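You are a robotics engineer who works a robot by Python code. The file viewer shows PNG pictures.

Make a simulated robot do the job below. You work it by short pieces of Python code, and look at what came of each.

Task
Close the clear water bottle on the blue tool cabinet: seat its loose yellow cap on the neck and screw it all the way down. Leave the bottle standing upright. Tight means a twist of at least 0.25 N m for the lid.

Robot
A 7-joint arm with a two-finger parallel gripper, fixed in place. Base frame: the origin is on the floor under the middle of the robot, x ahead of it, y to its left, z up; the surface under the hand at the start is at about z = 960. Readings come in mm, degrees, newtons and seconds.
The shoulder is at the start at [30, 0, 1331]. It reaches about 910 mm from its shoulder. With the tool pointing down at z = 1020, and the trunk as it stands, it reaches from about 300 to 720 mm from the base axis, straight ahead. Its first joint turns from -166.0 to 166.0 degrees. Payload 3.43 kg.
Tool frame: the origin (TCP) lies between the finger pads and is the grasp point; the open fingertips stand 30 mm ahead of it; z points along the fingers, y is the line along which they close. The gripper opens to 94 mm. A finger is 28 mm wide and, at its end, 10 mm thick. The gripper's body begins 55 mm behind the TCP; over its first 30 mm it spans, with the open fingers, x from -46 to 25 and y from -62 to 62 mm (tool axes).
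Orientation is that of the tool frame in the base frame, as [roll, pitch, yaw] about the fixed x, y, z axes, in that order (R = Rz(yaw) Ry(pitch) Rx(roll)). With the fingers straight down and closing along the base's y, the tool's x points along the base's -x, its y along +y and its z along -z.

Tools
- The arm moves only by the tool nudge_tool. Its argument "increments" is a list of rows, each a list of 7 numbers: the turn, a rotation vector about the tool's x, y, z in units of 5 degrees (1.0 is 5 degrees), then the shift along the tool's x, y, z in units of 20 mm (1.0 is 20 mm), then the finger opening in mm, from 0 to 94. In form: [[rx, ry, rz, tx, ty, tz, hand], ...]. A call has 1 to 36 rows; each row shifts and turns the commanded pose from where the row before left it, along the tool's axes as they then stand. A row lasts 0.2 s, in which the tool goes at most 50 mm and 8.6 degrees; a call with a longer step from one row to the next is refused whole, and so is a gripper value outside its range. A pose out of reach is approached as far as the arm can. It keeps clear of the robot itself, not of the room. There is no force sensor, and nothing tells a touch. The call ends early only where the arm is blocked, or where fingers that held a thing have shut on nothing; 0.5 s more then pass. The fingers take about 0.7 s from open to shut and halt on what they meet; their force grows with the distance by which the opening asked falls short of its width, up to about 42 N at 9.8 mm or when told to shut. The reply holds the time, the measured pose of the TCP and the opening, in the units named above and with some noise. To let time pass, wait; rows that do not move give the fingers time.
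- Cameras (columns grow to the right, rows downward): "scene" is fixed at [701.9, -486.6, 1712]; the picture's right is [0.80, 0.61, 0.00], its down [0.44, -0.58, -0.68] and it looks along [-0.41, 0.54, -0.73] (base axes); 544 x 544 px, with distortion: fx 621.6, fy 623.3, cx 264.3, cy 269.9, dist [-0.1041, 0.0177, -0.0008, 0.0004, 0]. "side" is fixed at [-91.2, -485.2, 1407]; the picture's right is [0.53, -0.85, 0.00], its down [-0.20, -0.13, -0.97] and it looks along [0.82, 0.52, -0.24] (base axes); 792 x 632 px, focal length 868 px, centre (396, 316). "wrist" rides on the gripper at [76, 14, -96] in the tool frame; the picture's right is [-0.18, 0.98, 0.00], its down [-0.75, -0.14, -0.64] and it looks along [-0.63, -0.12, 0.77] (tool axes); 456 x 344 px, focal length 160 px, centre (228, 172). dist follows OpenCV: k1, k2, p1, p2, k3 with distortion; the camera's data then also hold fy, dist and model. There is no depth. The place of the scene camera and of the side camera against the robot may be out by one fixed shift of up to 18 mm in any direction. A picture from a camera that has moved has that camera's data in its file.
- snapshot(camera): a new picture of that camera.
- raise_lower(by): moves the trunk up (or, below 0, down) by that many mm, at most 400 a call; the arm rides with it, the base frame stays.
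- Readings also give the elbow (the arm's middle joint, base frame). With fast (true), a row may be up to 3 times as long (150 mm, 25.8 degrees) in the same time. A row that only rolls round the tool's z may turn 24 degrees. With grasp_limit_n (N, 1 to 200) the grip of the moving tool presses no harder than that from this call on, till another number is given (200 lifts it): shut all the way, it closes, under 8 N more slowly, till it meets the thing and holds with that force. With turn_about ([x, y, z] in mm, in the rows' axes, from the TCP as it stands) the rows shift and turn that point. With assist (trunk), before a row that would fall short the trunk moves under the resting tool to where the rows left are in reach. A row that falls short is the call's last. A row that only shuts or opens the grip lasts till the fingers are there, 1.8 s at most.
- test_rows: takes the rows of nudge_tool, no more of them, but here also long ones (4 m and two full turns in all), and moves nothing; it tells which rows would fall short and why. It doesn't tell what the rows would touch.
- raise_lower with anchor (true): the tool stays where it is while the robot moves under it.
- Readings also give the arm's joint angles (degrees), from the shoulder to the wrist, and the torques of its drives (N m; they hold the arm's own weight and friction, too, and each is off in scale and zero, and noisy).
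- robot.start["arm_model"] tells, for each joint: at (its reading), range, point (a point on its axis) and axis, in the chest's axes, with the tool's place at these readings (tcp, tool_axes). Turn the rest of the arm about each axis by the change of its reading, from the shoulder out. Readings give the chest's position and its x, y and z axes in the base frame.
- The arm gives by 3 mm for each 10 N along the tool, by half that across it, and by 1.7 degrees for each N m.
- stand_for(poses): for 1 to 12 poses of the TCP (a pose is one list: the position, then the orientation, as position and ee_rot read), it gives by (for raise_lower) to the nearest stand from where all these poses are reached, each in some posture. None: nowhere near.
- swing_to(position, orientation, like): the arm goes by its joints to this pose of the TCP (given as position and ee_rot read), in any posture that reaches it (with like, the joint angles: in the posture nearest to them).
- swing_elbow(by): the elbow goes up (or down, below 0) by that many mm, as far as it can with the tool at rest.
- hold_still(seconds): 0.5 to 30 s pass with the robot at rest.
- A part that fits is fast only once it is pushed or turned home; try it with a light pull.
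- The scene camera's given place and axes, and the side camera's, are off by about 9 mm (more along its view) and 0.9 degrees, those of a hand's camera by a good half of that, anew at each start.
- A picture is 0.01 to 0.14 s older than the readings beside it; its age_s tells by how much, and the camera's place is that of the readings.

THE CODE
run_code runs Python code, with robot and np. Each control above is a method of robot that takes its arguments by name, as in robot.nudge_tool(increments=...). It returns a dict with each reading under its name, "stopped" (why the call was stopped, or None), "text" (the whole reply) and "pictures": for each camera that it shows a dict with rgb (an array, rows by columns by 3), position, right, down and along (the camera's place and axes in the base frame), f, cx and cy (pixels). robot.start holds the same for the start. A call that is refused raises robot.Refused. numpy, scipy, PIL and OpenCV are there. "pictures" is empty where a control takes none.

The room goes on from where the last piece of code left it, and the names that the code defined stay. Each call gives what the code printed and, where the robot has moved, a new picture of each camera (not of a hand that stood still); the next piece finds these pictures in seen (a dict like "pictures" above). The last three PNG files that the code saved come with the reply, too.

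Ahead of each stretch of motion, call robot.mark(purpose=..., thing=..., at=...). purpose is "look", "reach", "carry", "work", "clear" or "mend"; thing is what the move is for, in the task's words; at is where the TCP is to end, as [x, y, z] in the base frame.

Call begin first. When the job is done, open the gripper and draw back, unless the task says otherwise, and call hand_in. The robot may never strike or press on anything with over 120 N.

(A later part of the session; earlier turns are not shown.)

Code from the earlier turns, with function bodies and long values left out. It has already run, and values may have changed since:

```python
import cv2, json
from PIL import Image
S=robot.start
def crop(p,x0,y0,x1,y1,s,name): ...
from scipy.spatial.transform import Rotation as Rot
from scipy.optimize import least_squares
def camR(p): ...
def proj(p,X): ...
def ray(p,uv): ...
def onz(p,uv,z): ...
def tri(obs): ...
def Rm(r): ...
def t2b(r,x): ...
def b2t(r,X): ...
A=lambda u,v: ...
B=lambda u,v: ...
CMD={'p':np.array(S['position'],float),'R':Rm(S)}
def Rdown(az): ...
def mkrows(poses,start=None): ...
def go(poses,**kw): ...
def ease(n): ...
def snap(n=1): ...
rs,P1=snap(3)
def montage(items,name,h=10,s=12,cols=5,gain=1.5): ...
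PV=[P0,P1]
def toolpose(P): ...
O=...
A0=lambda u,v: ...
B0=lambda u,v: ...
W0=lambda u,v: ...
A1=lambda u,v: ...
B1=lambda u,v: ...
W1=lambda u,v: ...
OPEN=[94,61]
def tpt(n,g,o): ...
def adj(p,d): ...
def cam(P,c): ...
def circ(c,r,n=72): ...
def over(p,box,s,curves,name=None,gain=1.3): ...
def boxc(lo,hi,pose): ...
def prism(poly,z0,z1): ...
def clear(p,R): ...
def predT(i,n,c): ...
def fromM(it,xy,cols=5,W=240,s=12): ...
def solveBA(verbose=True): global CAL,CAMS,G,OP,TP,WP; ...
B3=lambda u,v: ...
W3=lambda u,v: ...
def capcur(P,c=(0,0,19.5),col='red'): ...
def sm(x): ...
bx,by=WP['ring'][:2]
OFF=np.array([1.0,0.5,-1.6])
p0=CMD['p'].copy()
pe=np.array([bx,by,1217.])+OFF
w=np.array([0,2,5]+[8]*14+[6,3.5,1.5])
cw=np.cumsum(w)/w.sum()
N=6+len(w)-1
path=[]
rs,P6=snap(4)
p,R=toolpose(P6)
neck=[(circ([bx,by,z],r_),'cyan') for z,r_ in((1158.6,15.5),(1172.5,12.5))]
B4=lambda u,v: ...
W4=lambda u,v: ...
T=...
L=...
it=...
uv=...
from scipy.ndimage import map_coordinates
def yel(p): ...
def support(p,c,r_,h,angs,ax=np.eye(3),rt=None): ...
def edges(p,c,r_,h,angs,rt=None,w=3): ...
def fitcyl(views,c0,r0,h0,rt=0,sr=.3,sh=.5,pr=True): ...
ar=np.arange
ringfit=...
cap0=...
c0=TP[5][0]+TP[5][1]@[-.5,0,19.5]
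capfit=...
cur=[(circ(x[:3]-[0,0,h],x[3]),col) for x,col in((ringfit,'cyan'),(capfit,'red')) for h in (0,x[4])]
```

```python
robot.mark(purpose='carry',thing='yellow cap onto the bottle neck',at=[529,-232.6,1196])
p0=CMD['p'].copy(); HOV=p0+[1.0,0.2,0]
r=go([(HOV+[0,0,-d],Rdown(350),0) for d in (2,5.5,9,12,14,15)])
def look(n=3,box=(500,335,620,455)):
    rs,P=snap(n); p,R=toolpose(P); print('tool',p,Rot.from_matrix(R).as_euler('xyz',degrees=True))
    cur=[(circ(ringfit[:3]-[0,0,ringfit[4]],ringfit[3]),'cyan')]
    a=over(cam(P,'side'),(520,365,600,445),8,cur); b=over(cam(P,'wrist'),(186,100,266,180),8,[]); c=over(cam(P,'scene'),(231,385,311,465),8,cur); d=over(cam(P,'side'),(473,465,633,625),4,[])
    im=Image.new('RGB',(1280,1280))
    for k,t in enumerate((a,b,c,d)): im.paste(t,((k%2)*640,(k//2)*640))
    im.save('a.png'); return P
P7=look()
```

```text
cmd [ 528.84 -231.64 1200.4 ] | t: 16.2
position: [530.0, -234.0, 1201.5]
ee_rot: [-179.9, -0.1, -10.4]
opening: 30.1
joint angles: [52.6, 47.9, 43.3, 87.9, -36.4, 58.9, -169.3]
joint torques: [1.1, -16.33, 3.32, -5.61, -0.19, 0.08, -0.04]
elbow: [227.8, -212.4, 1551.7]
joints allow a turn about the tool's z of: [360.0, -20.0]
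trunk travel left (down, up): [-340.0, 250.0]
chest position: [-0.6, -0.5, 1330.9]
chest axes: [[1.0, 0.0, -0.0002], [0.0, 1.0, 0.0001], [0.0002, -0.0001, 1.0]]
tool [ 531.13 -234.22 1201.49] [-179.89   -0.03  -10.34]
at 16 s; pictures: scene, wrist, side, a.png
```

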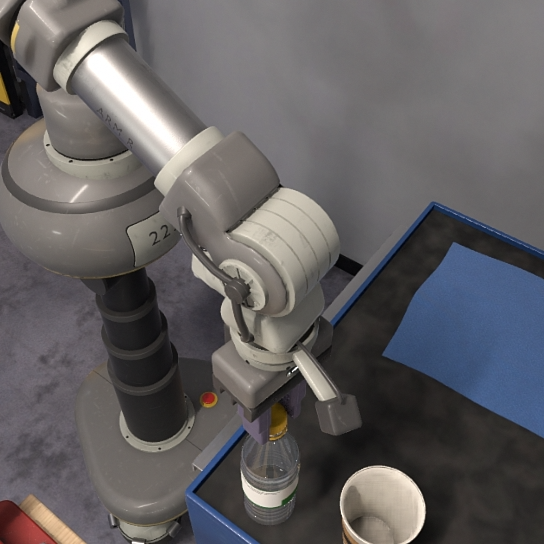

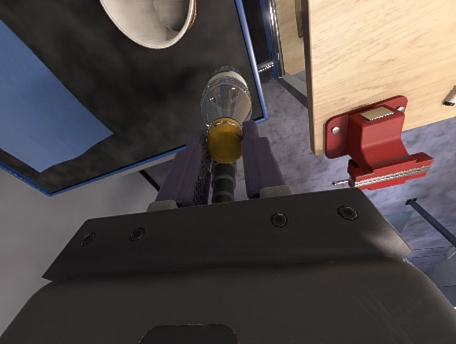

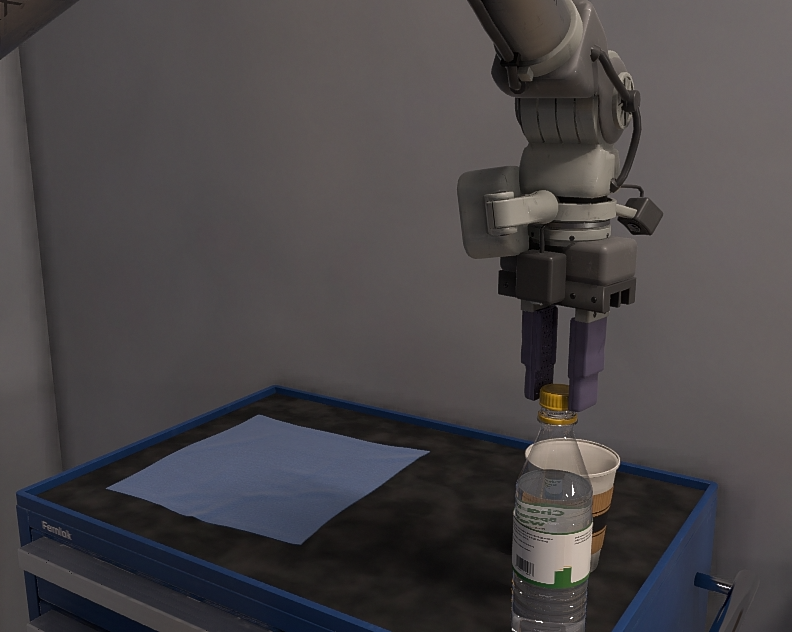

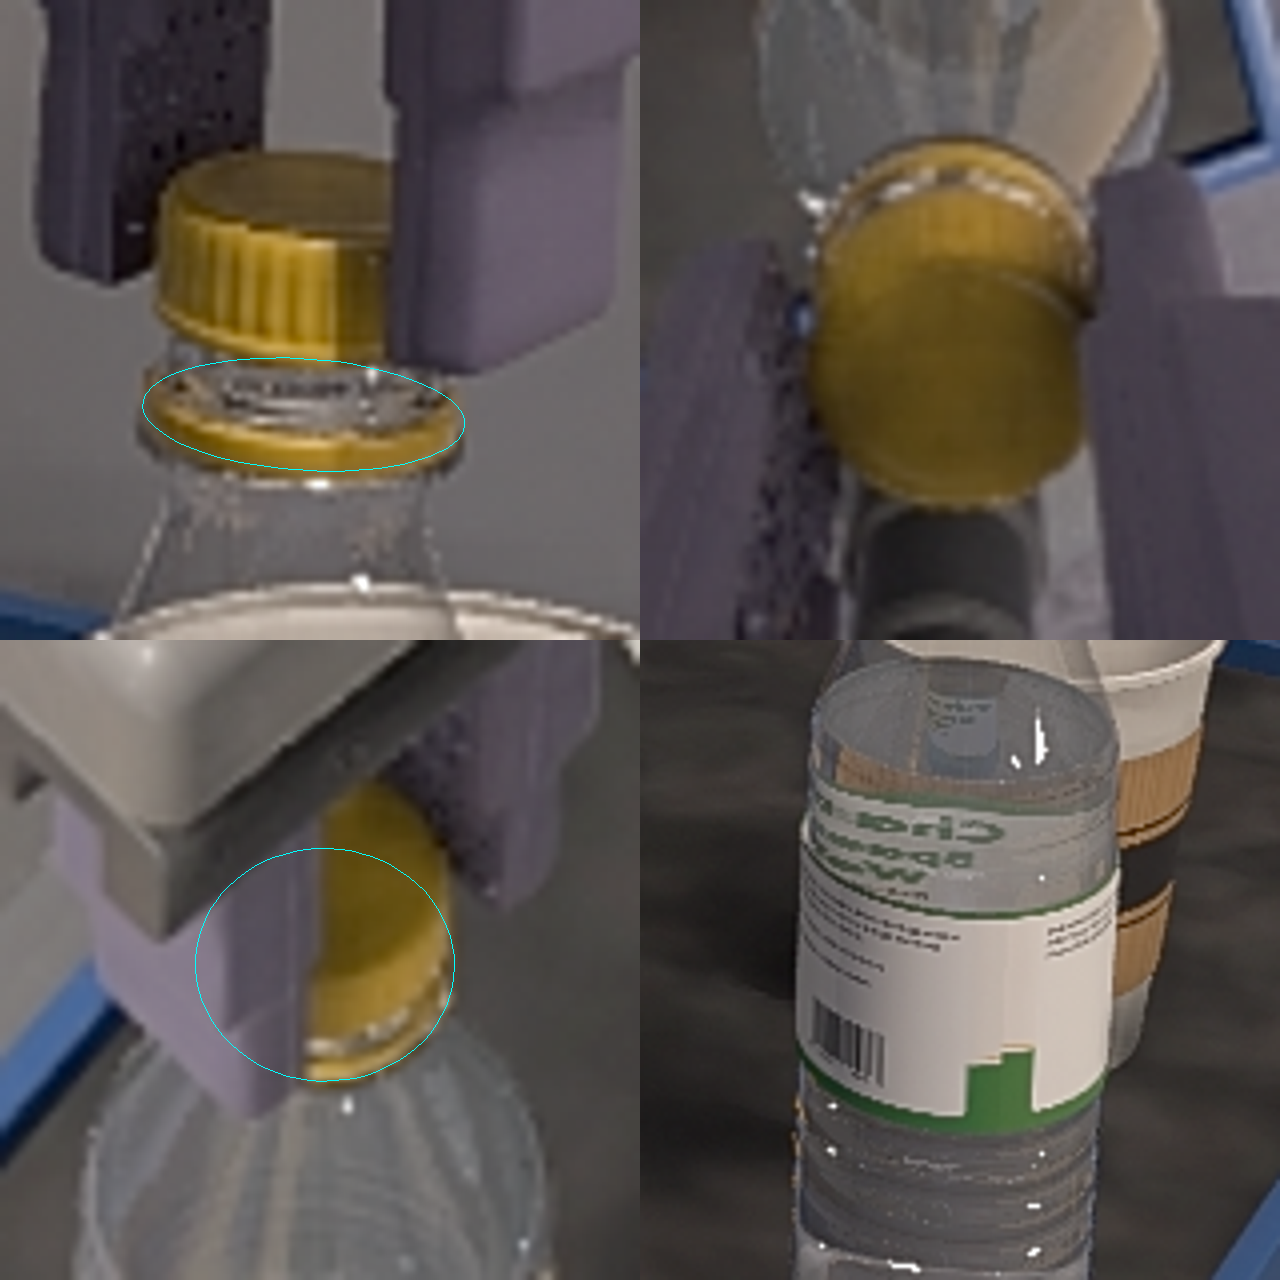

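```python
AM=S['arm_model']
def fk(q):
    Rr=np.eye(3); t=np.zeros(3); ax=[];pt=[]
    for i in range(7):
        a=np.array(AM['axis'][i]);a/=np.linalg.norm(a);p=np.array(AM['point'][i])
        ax.append(Rr@a);pt.append(Rr@p+t)
        Q=Rot.from_rotvec(a*np.radians(q[i]-AM['at'][i])).as_matrix(); t=t+Rr@(p-Q@p); Rr=Rr@Q
    return Rr@AM['tcp']+t,np.array(ax),np.array(pt)
def Jv(q):
    p,ax,pt=fk(q); return np.cross(ax,(p+[0,0,-25]-pt))/1000
r_free=r
print(Jv(r['joint angles']))
r=go([(HOV+[0,0,-d],Rdown(350),0) for d in (16.5,18.5,20,21)])
print('dtau',np.array(r['joint torques'])-r_free['joint torques'])
P8=look()
def shift(Pa,Pb,c,box):
    x0,y0,x1,y1=box; g=lambda P:cv2.cvtColor(P[c]['rgb'],cv2.COLOR_RGB2GRAY).astype(np.float32)
    a,b=g(Pa),g(Pb); m=cv2.matchTemplate(b[max(y0-25,0):y1+25,x0-25:x1+25],a[y0:y1,x0:x1],cv2.TM_CCOEFF_NORMED); _,mx,_,(i,j)=cv2.minMaxLoc(m)
    sub=lambda l,c_,r_:0.5*(l-r_)/(l-2*c_+r_)
    try: return np.array([i-25+sub(*m[j,i-1:i+2]),j-25+sub(*m[j-1:j+2,i]),mx])
    except Exception: return np.array([i-25,j-25,mx])
print(shift(P6,P7,'side',(520,265,610,305)),shift(P7,P8,'side',(520,285,610,325)),'label',shift(P1,P8,'side',(548,560,578,590)))
```

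```text
[[-0.23 -0.5  -0.  ]
 [-0.09  0.12 -0.49]
 [ 0.25  0.4   0.19]
 [-0.29  0.27 -0.25]
 [-0.    0.2   0.  ]
 [-0.23 -0.   -0.  ]
 [-0.    0.   -0.  ]]
cmd [ 528.84 -231.64 1194.4 ] | t: 17.3
position: [529.9, -232.2, 1199.0]
ee_rot: [179.9, -0.1, -10.0]
opening: 30.1
joint angles: [52.4, 48.1, 43.0, 88.3, -36.7, 58.4, -169.1]
joint torques: [1.19, -12.32, 1.82, -4.64, -0.31, 0.09, -0.02]
elbow: [228.7, -214.0, 1553.7]
joints allow a turn about the tool's z of: [360.0, -20.0]
trunk travel left (down, up): [-340.0, 250.0]
chest position: [-1.1, -0.2, 1331.0]
chest axes: [[1.0, 0.0, 0.0002], [0.0, 1.0, -0.0002], [-0.0002, 0.0002, 1.0]]
dtau [ 0.09  4.01 -1.5   0.97 -0.12  0.01  0.02]
tool [ 531.01 -232.27 1198.89] [179.87  -0.14 -10.08]
[ 0.17 19.64  0.94] [-2.25  3.55  0.94] label [-0.4  -0.    0.98]
at 17 s; pictures: scene, wrist, side, a.png
```

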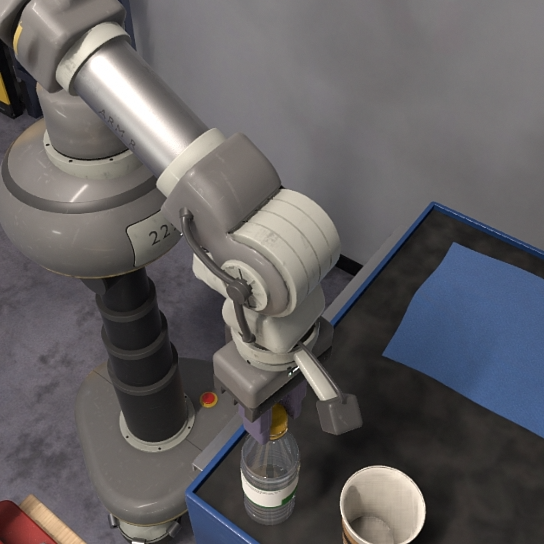

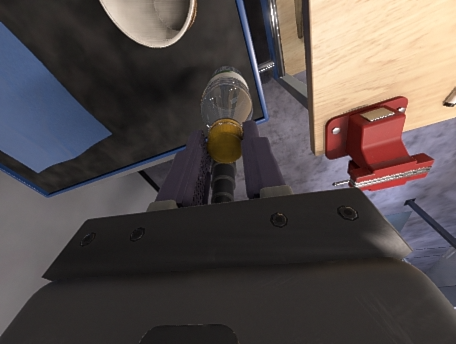

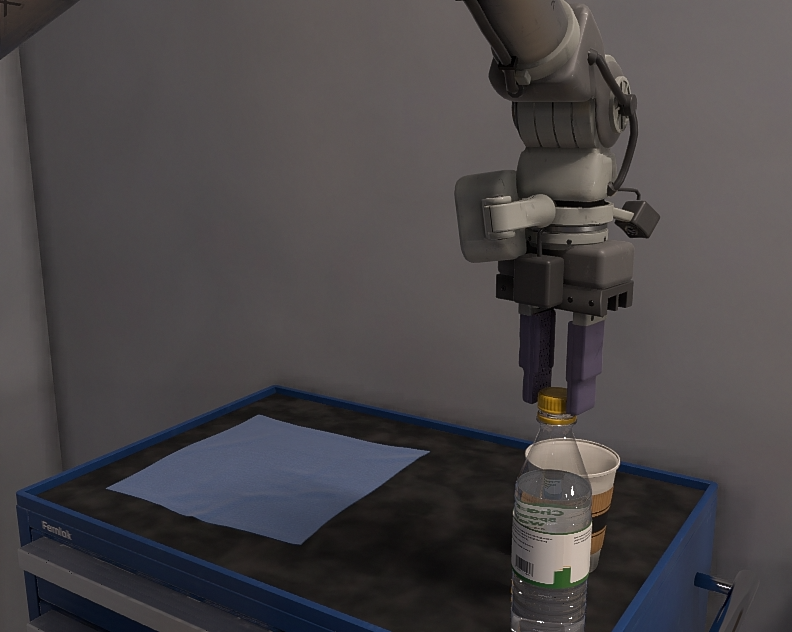

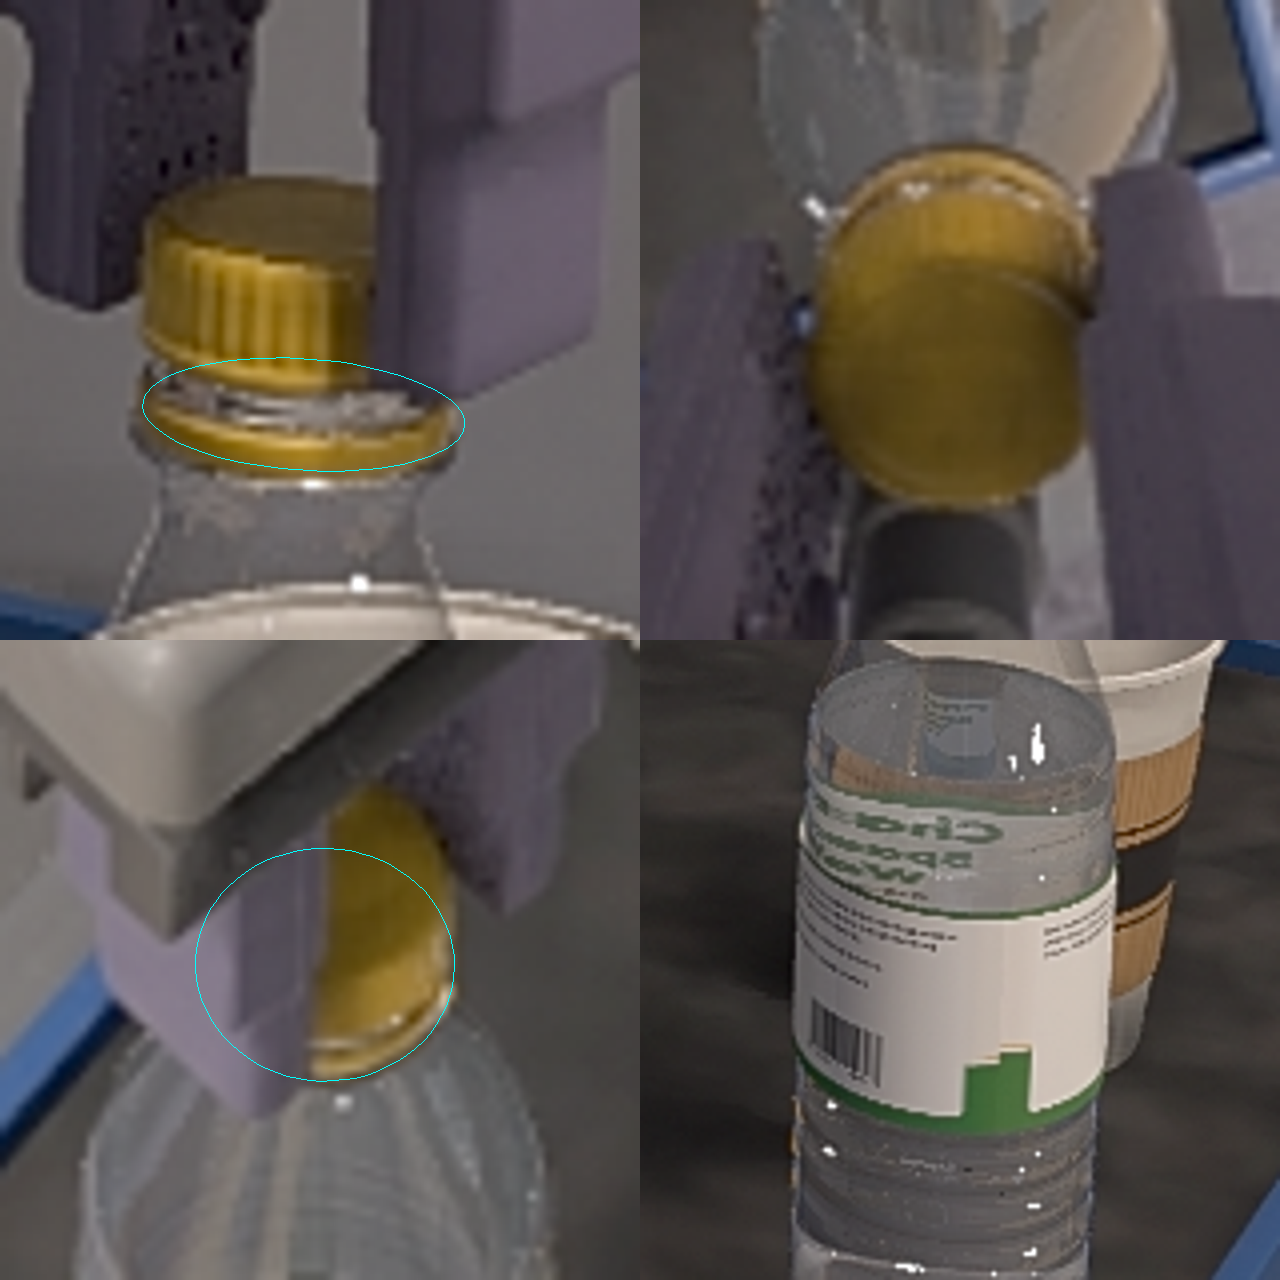

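```python
CT=np.array([-1.2,0,0]); AZ=350
AX=CMD['p']+Rdown(AZ)@CT
def turn(deg,dxyz,h=0,step=8.4,**kw):
    global AZ,AX
    n=int(np.ceil(abs(deg)/step)); poses=[]
    for k in range(1,n+1):
        R=Rdown(AZ-deg*k/n); d=np.array(dxyz,float)*[min(1,k/min(n,3)),min(1,k/min(n,3)),k/n]; poses.append((AX+d-R@CT,R,h))
    r=go(poses,**kw); AZ-=deg; AX=AX+dxyz; return r
def bottle(P):
    print('side label',shift(P1,P,'side',(548,560,578,590)),'side shoulder',shift(P1,P,'side',(572,448,596,476)),'scene label',shift(P1,P,'scene',(240,478,300,512)))
robot.mark(purpose='work',thing='screw the yellow cap down',at=[528,-232.5,1194])
r=turn(100,[0.2,-1.1,-0.8])
P9=look(); bottle(P8); bottle(P9)
```

```text
cmd [ 527.45 -233.66 1193.6 ] | t: 20.3
position: [527.5, -233.9, 1196.9]
ee_rot: [179.8, 0.2, -109.8]
opening: 30.1
joint angles: [38.7, 42.0, 20.1, 88.2, -16.5, 52.8, -83.6]
joint torques: [0.39, -13.99, -0.63, -5.12, -0.18, -0.27, 0.06]
elbow: [247.3, -156.5, 1578.3]
joints allow a turn about the tool's z of: [310.0, -120.0]
trunk travel left (down, up): [-340.0, 250.0]
chest position: [-1.2, -0.2, 1330.9]
chest axes: [[1.0, 0.0, 0.0003], [0.0, 1.0, -0.0002], [-0.0003, 0.0002, 1.0]]
tool [ 526.71 -236.04 1196.58] [ 179.96    0.22 -109.91]
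side label [-0.4  -0.    0.98] side shoulder [-0.53 -0.19  0.94] scene label [ 0.06 -0.3   0.98]
side label [-0.07  0.06  0.99] side shoulder [ 0.28 -0.12  0.96] scene label [-0.18  0.05  0.99]
at 20 s; pictures: scene, wrist, side, a.png
```

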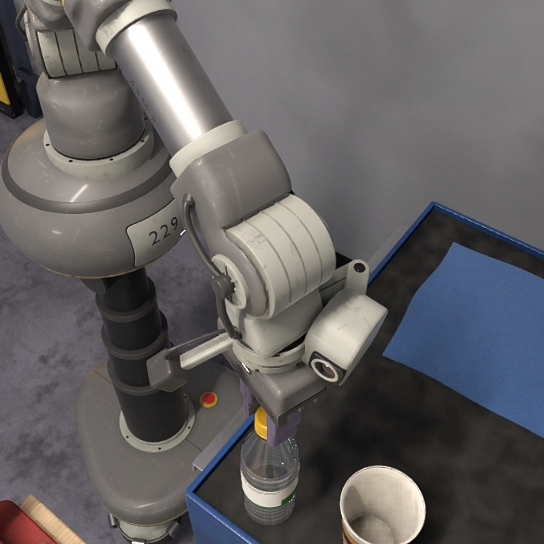

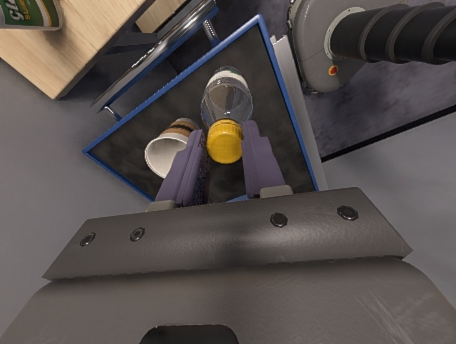

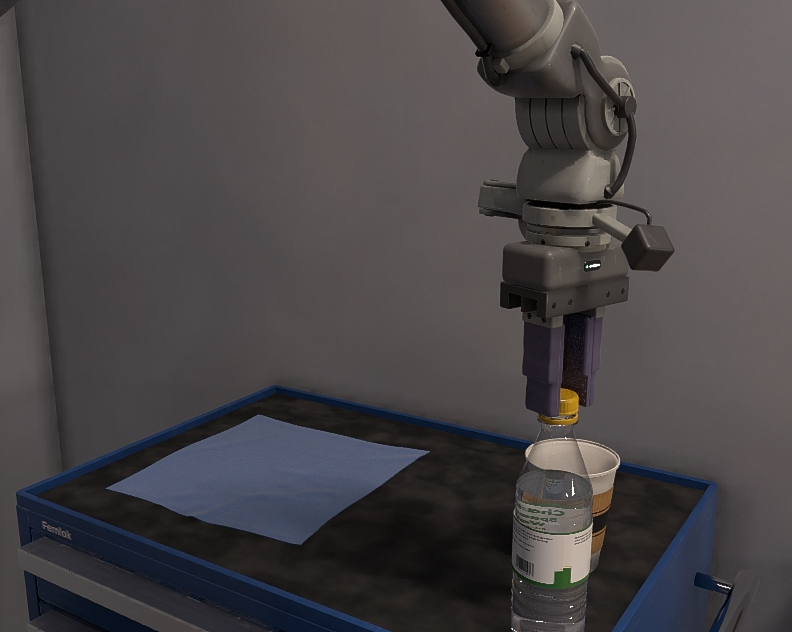

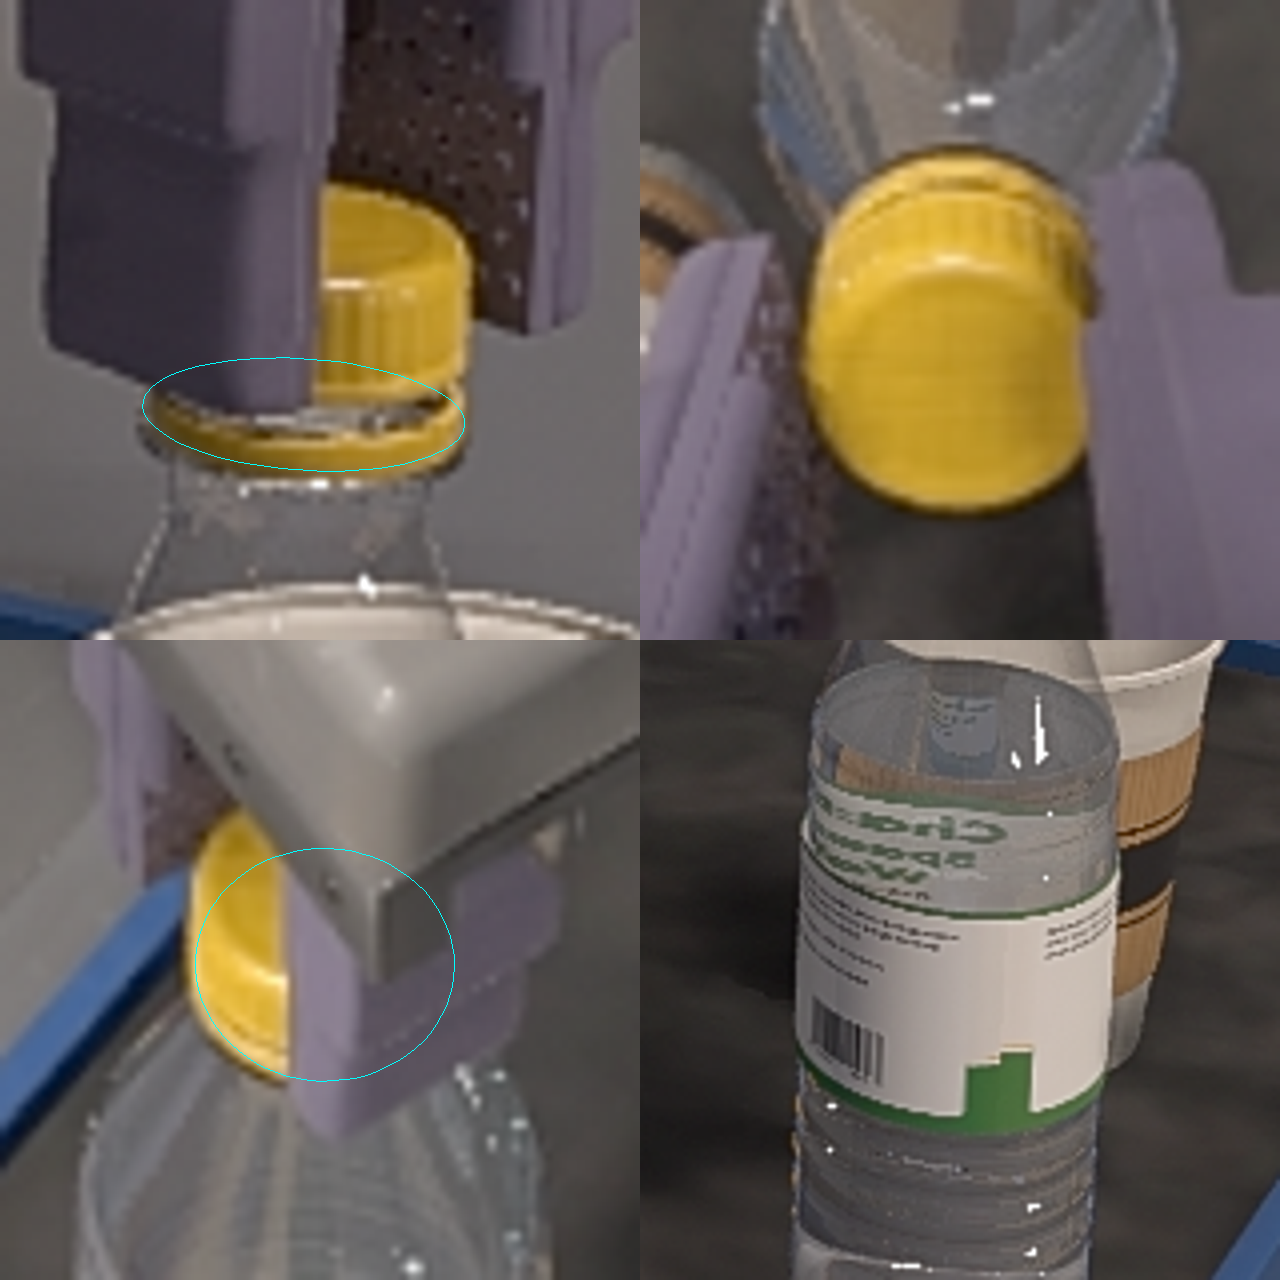

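```python
r=turn(134,[0.2,0.3,-2.5])
P10=look(); bottle(P10)
```

```text
cmd [ 527.53 -231.16 1191.1 ] | t: 24.0
position: [527.0, -232.4, 1196.1]
ee_rot: [179.7, 0.0, 116.1]
opening: 30.1
joint angles: [16.6, 41.0, -12.6, 88.7, 11.0, 51.3, 30.8]
joint torques: [1.52, -10.7, -3.3, -4.24, -0.46, -0.22, 0.07]
elbow: [284.2, -82.3, 1578.1]
joints allow a turn about the tool's z of: [170.0, -250.0]
trunk travel left (down, up): [-340.0, 250.0]
chest position: [-1.5, 0.5, 1330.7]
chest axes: [[1.0, 0.0, 0.0005], [0.0, 1.0, -0.0004], [-0.0005, 0.0004, 1.0]]
tool [ 528.04 -230.67 1196.24] [179.65  -0.13 116.05]
side label [-0.31  0.03  0.98] side shoulder [0.69 0.16 0.95] scene label [-0.21  0.28  0.98]
at 24 s; pictures: scene, wrist, side, a.png
```

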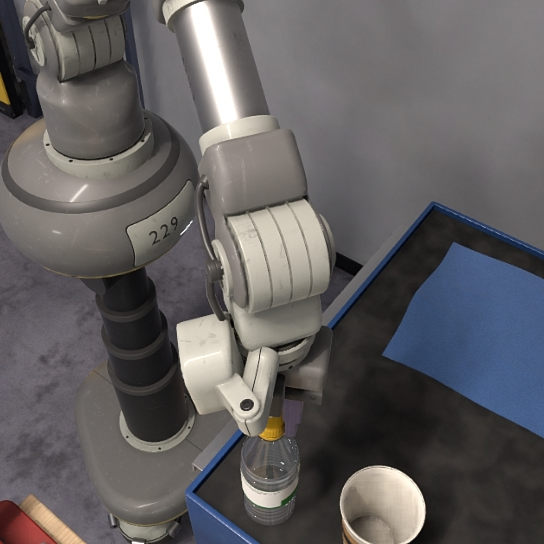

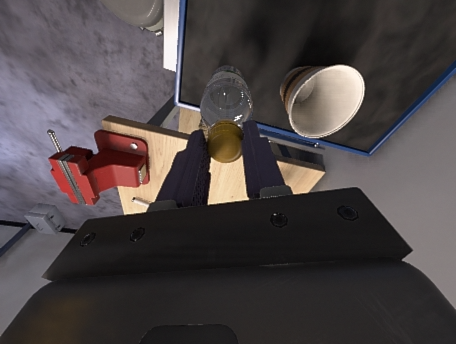

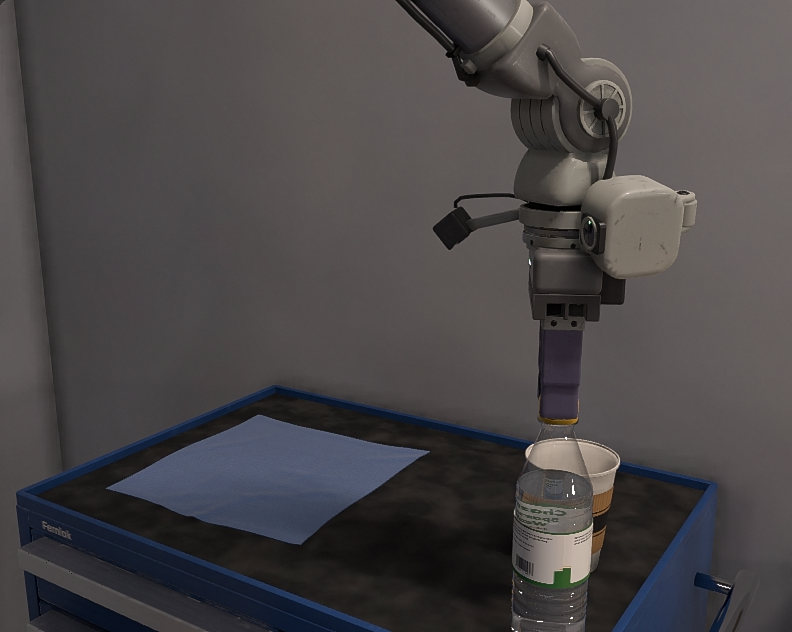

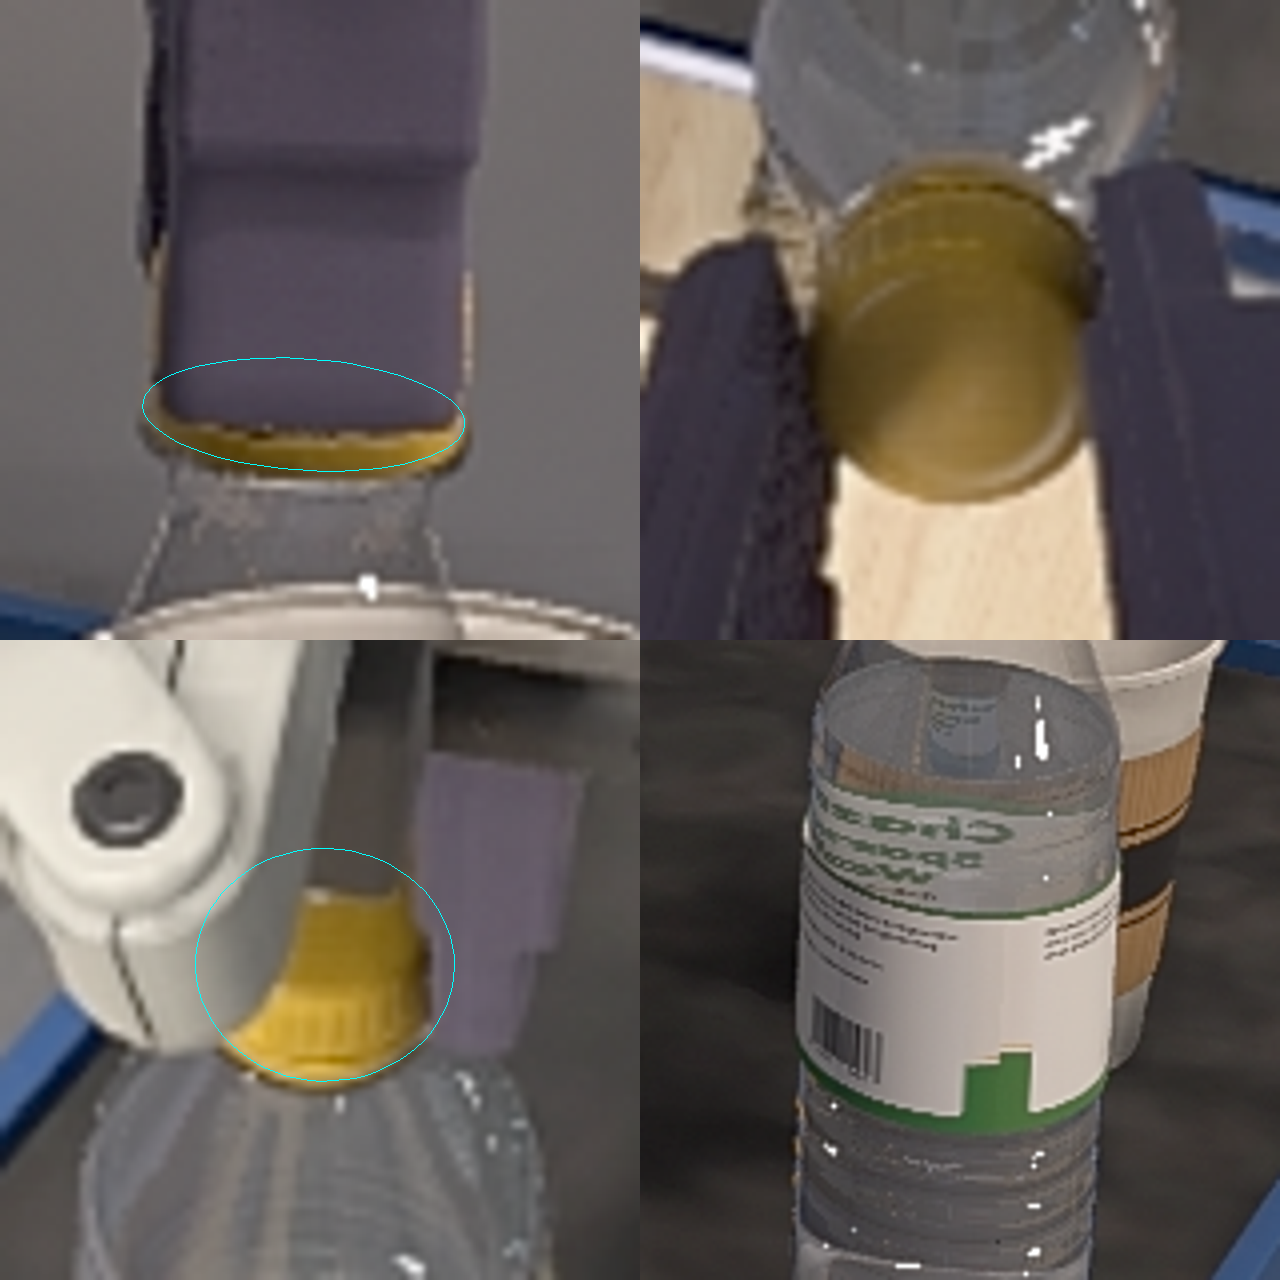

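```python
r=turn(58,[0,0.3,-2.5])
P11=look(); bottle(P11)
```

```text
cmd [ 528.69 -230.92 1188.6 ] | t: 25.9
position: [527.6, -231.3, 1195.2]
ee_rot: [179.6, 0.1, 58.3]
opening: 30.1
joint angles: [7.1, 43.4, -26.8, 88.6, 22.5, 53.2, 80.6]
joint torques: [-0.55, -9.03, -2.13, -2.74, 0.03, 0.39, 0.14]
elbow: [299.2, -50.9, 1571.9]
joints allow a turn about the tool's z of: [110.0, -310.0]
trunk travel left (down, up): [-340.0, 250.0]
chest position: [-1.7, 0.3, 1330.7]
chest axes: [[1.0, 0.0, 0.0007], [0.0, 1.0, -0.0002], [-0.0007, 0.0002, 1.0]]
tool [ 529.59 -231.7  1195.58] [179.66  -0.03  58.23]
side label [-25.    0.    0.7] side shoulder [1.75 0.19 0.93] scene label [-1.23  1.03  0.9 ]
at 26 s; pictures: scene, wrist, side, a.png
```

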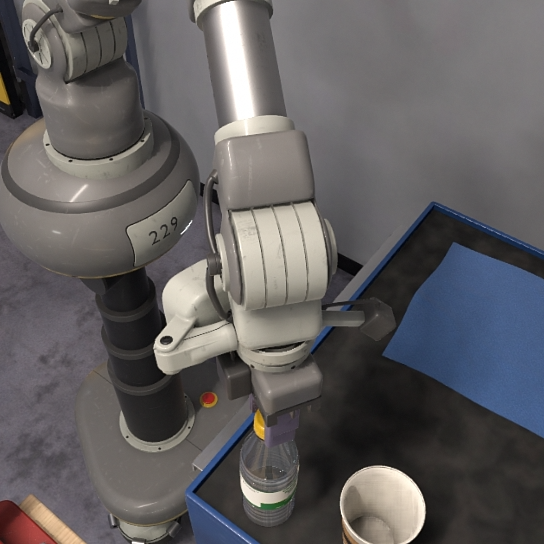

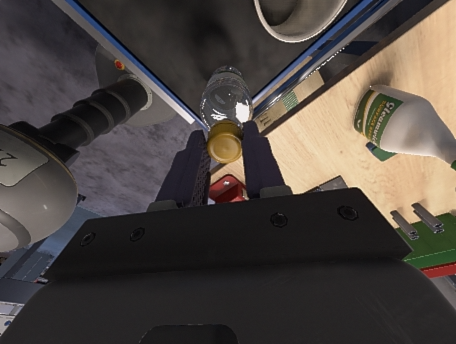

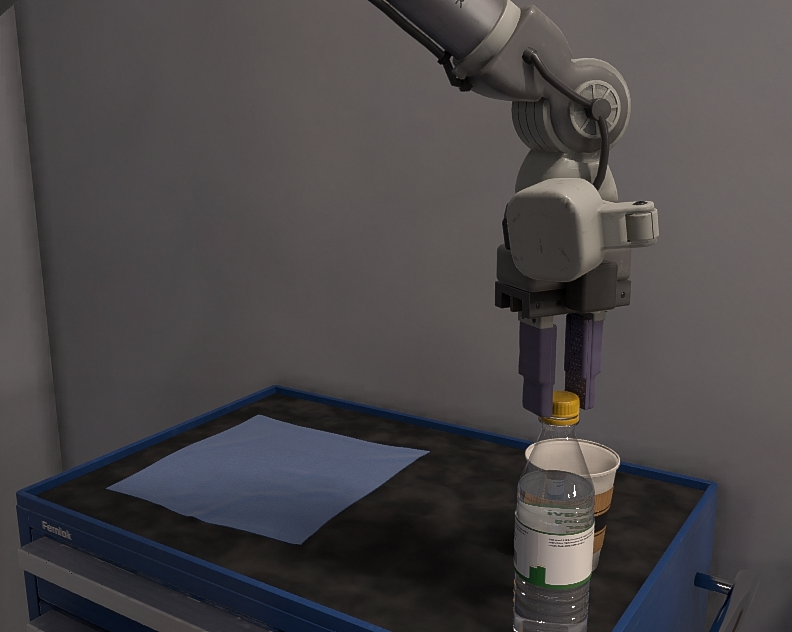

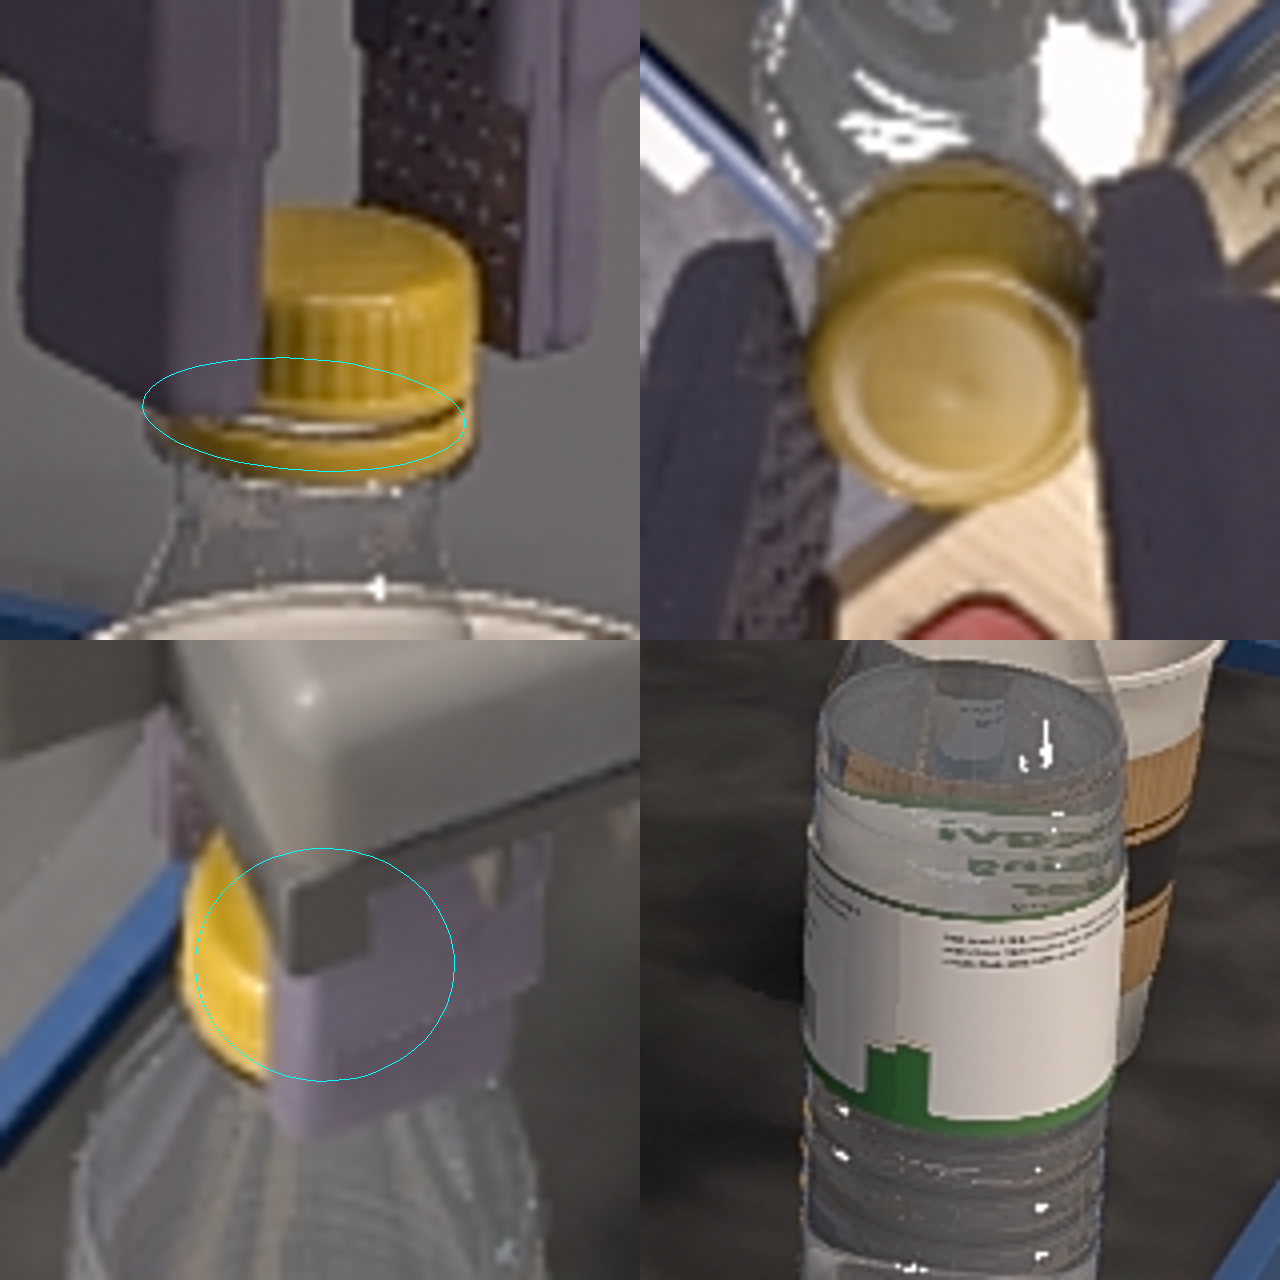

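```python
def press(d,dxy=(0,0),n=4):
    global AX
    v=np.r_[dxy,-d]; R=Rdown(AZ); r=go([(AX+v*s-R@CT,R,0) for s in ease(n)]); AX=AX+v; return r
robot.mark(purpose='work',thing='press the bottle onto the mat and tighten the yellow cap',at=[528,-231.5,1194])
r=press(7)
P12=look()
print('cap in hand',shift(P11,P12,'wrist',(214,128,238,166)),'label',shift(P11,P12,'side',(522,560,560,590)),'neck side',shift(P11,P12,'side',(556,395,586,432)),'neck scene',shift(P11,P12,'scene',(252,410,280,445)))
```

```text
cmd [ 528.69 -230.92 1181.6 ] | t: 27.0
position: [527.5, -231.5, 1195.1]
ee_rot: [179.5, 0.1, 58.2]
opening: 30.1
joint angles: [7.2, 43.6, -26.8, 88.4, 22.6, 53.1, 80.6]
joint torques: [1.64, -2.56, -0.97, 0.46, -0.16, 0.09, 0.08]
elbow: [301.3, -51.8, 1570.3]
joints allow a turn about the tool's z of: [110.0, -310.0]
trunk travel left (down, up): [-340.0, 250.0]
chest position: [-2.1, 1.1, 1330.1]
chest axes: [[1.0, 0.0, 0.0015], [0.0, 1.0, -0.0008], [-0.0015, 0.0008, 1.0]]
tool [ 529.48 -231.86 1195.57] [179.54  -0.02  58.16]
cap in hand [-0.01 -0.01  1.  ] label [-0.03  0.02  1.  ] neck side [0.25 0.08 0.95] neck scene [-0.16  0.1   0.99]
at 27 s; pictures: scene, wrist, side, a.png
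```

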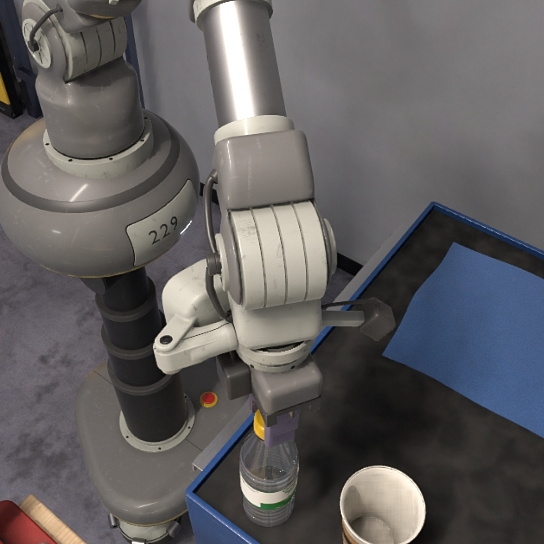

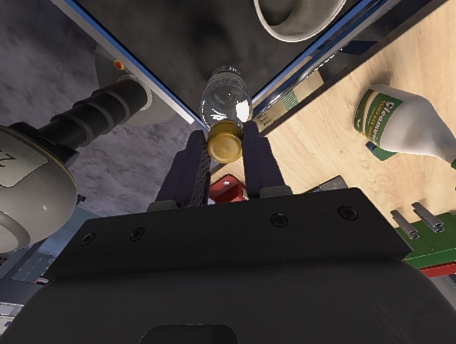

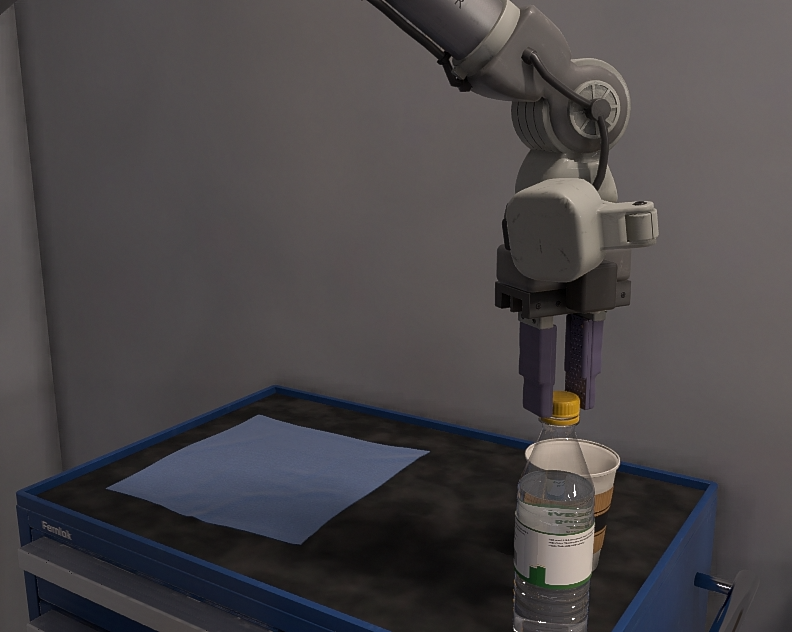

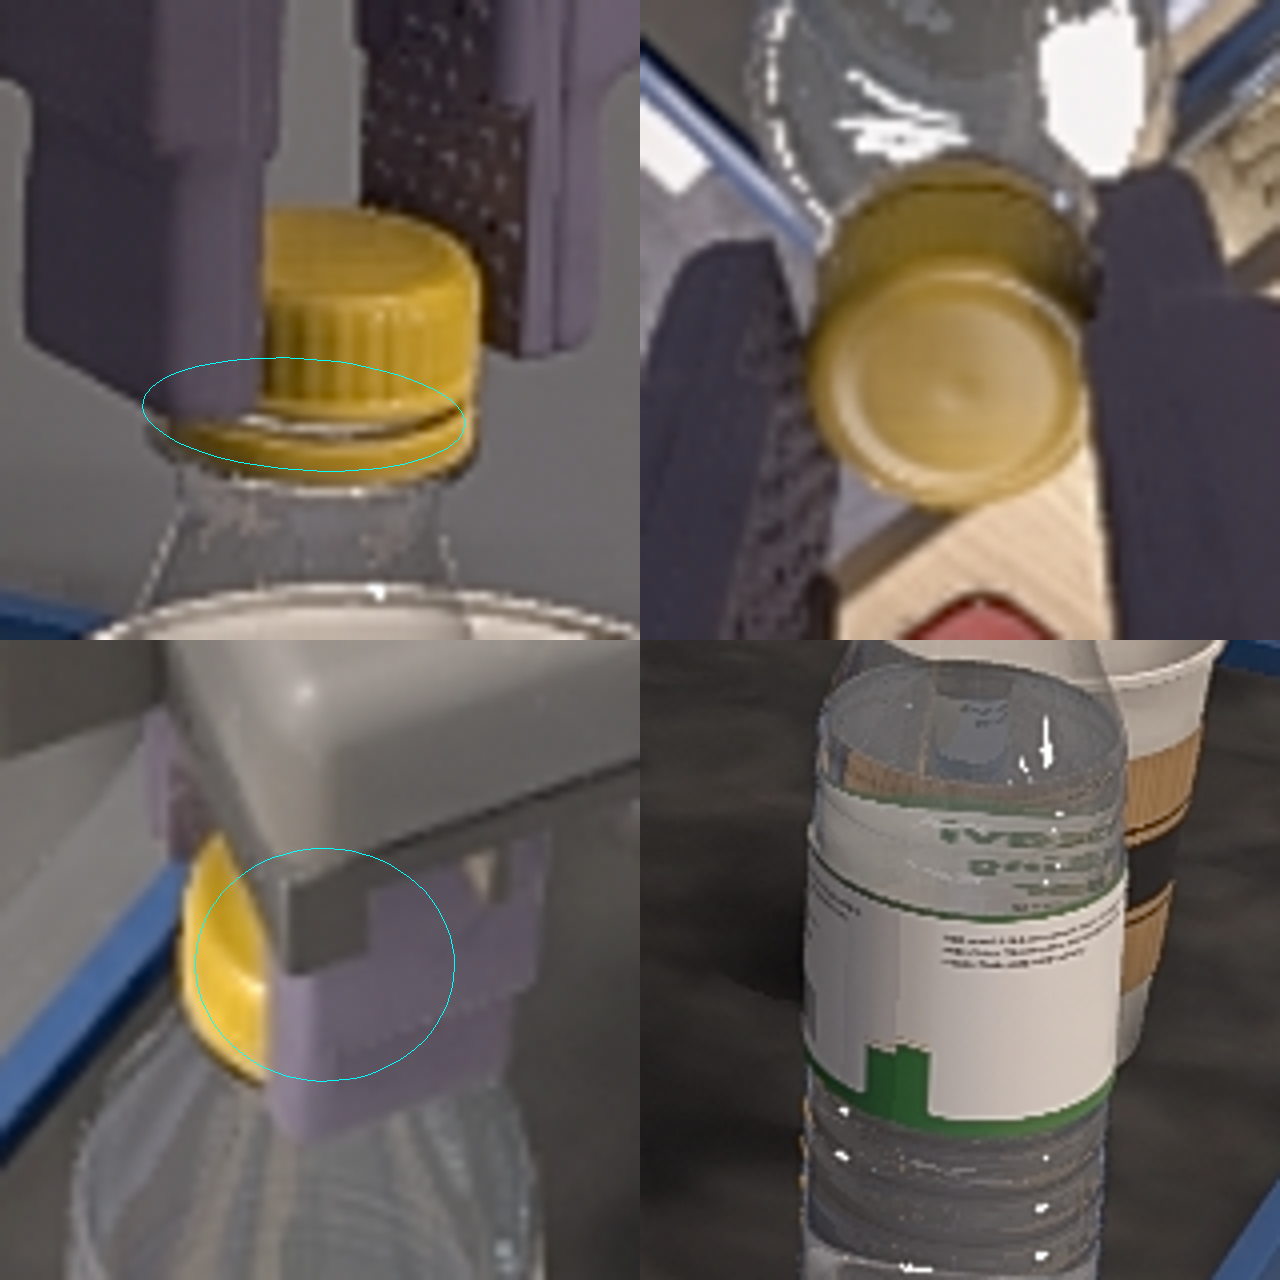

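```python
def unwrap(P,c):
    th=np.radians(np.arange(140,265,.25)); z=np.arange(1022,1070,.7); TH,Z=np.meshgrid(th,z)
    X=np.stack([c[0]+32.3*np.cos(TH),c[1]+32.3*np.sin(TH),Z],-1).reshape(-1,3); uv=proj(cam(P,'side'),X)
    g=P['side']['rgb'][...,0].astype(np.float32); u=map_coordinates(g,[uv[:,1]-.5,uv[:,0]-.5],order=1).reshape(TH.shape)
    u=u/np.percentile(u,75,axis=0); return (u-u.mean(1,keepdims=True)).astype(np.float32)
def labelrot(Pa,Pb,ca=(527.2,-234),cb=(527.2,-234)):
    a,b=unwrap(Pa,ca),unwrap(Pb,cb); best=[]
    for k in range(-40,240):
        x,y=(a[:,k:],b[:,:a.shape[1]-k]) if k>=0 else (a[:,:k],b[:,-k:]); best.append(np.corrcoef(x.ravel(),y.ravel())[0,1])
    k=np.argmax(best); return (k-40)/4,round(best[k],2)
print('so far',labelrot(P1,P12,ca=(527.2,-232.4)))
r=turn(16,[0,0,-0.3],step=5.5)
P13=look(); print('bottle turned',labelrot(P12,P13),'cap in hand',shift(P11,P13,'wrist',(214,128,238,166)))
```

```text
so far (np.float64(40.25), np.float64(0.9))
cmd [ 528.95 -231.13 1181.3 ] | t: 28.0
position: [528.4, -231.8, 1196.0]
ee_rot: [179.7, 0.0, 42.7]
opening: 30.1
joint angles: [5.0, 44.5, -30.4, 88.2, 25.8, 54.2, 93.9]
joint torques: [0.09, -2.54, -1.06, -0.2, 0.21, -0.2, 0.28]
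elbow: [306.5, -45.4, 1566.9]
joints allow a turn about the tool's z of: [100.0, -320.0]
trunk travel left (down, up): [-340.0, 250.0]
chest position: [-2.5, 1.1, 1330.0]
chest axes: [[1.0, 0.0, 0.0018], [0.0, 1.0, -0.0007], [-0.0018, 0.0007, 1.0]]
tool [ 529.1  -232.26 1194.9 ] [179.76  -0.18  42.62]
bottle turned (np.float64(11.25), np.float64(0.94)) cap in hand [-3.12 -0.95  0.74]
at 28 s; pictures: scene, wrist, side, a.png
```

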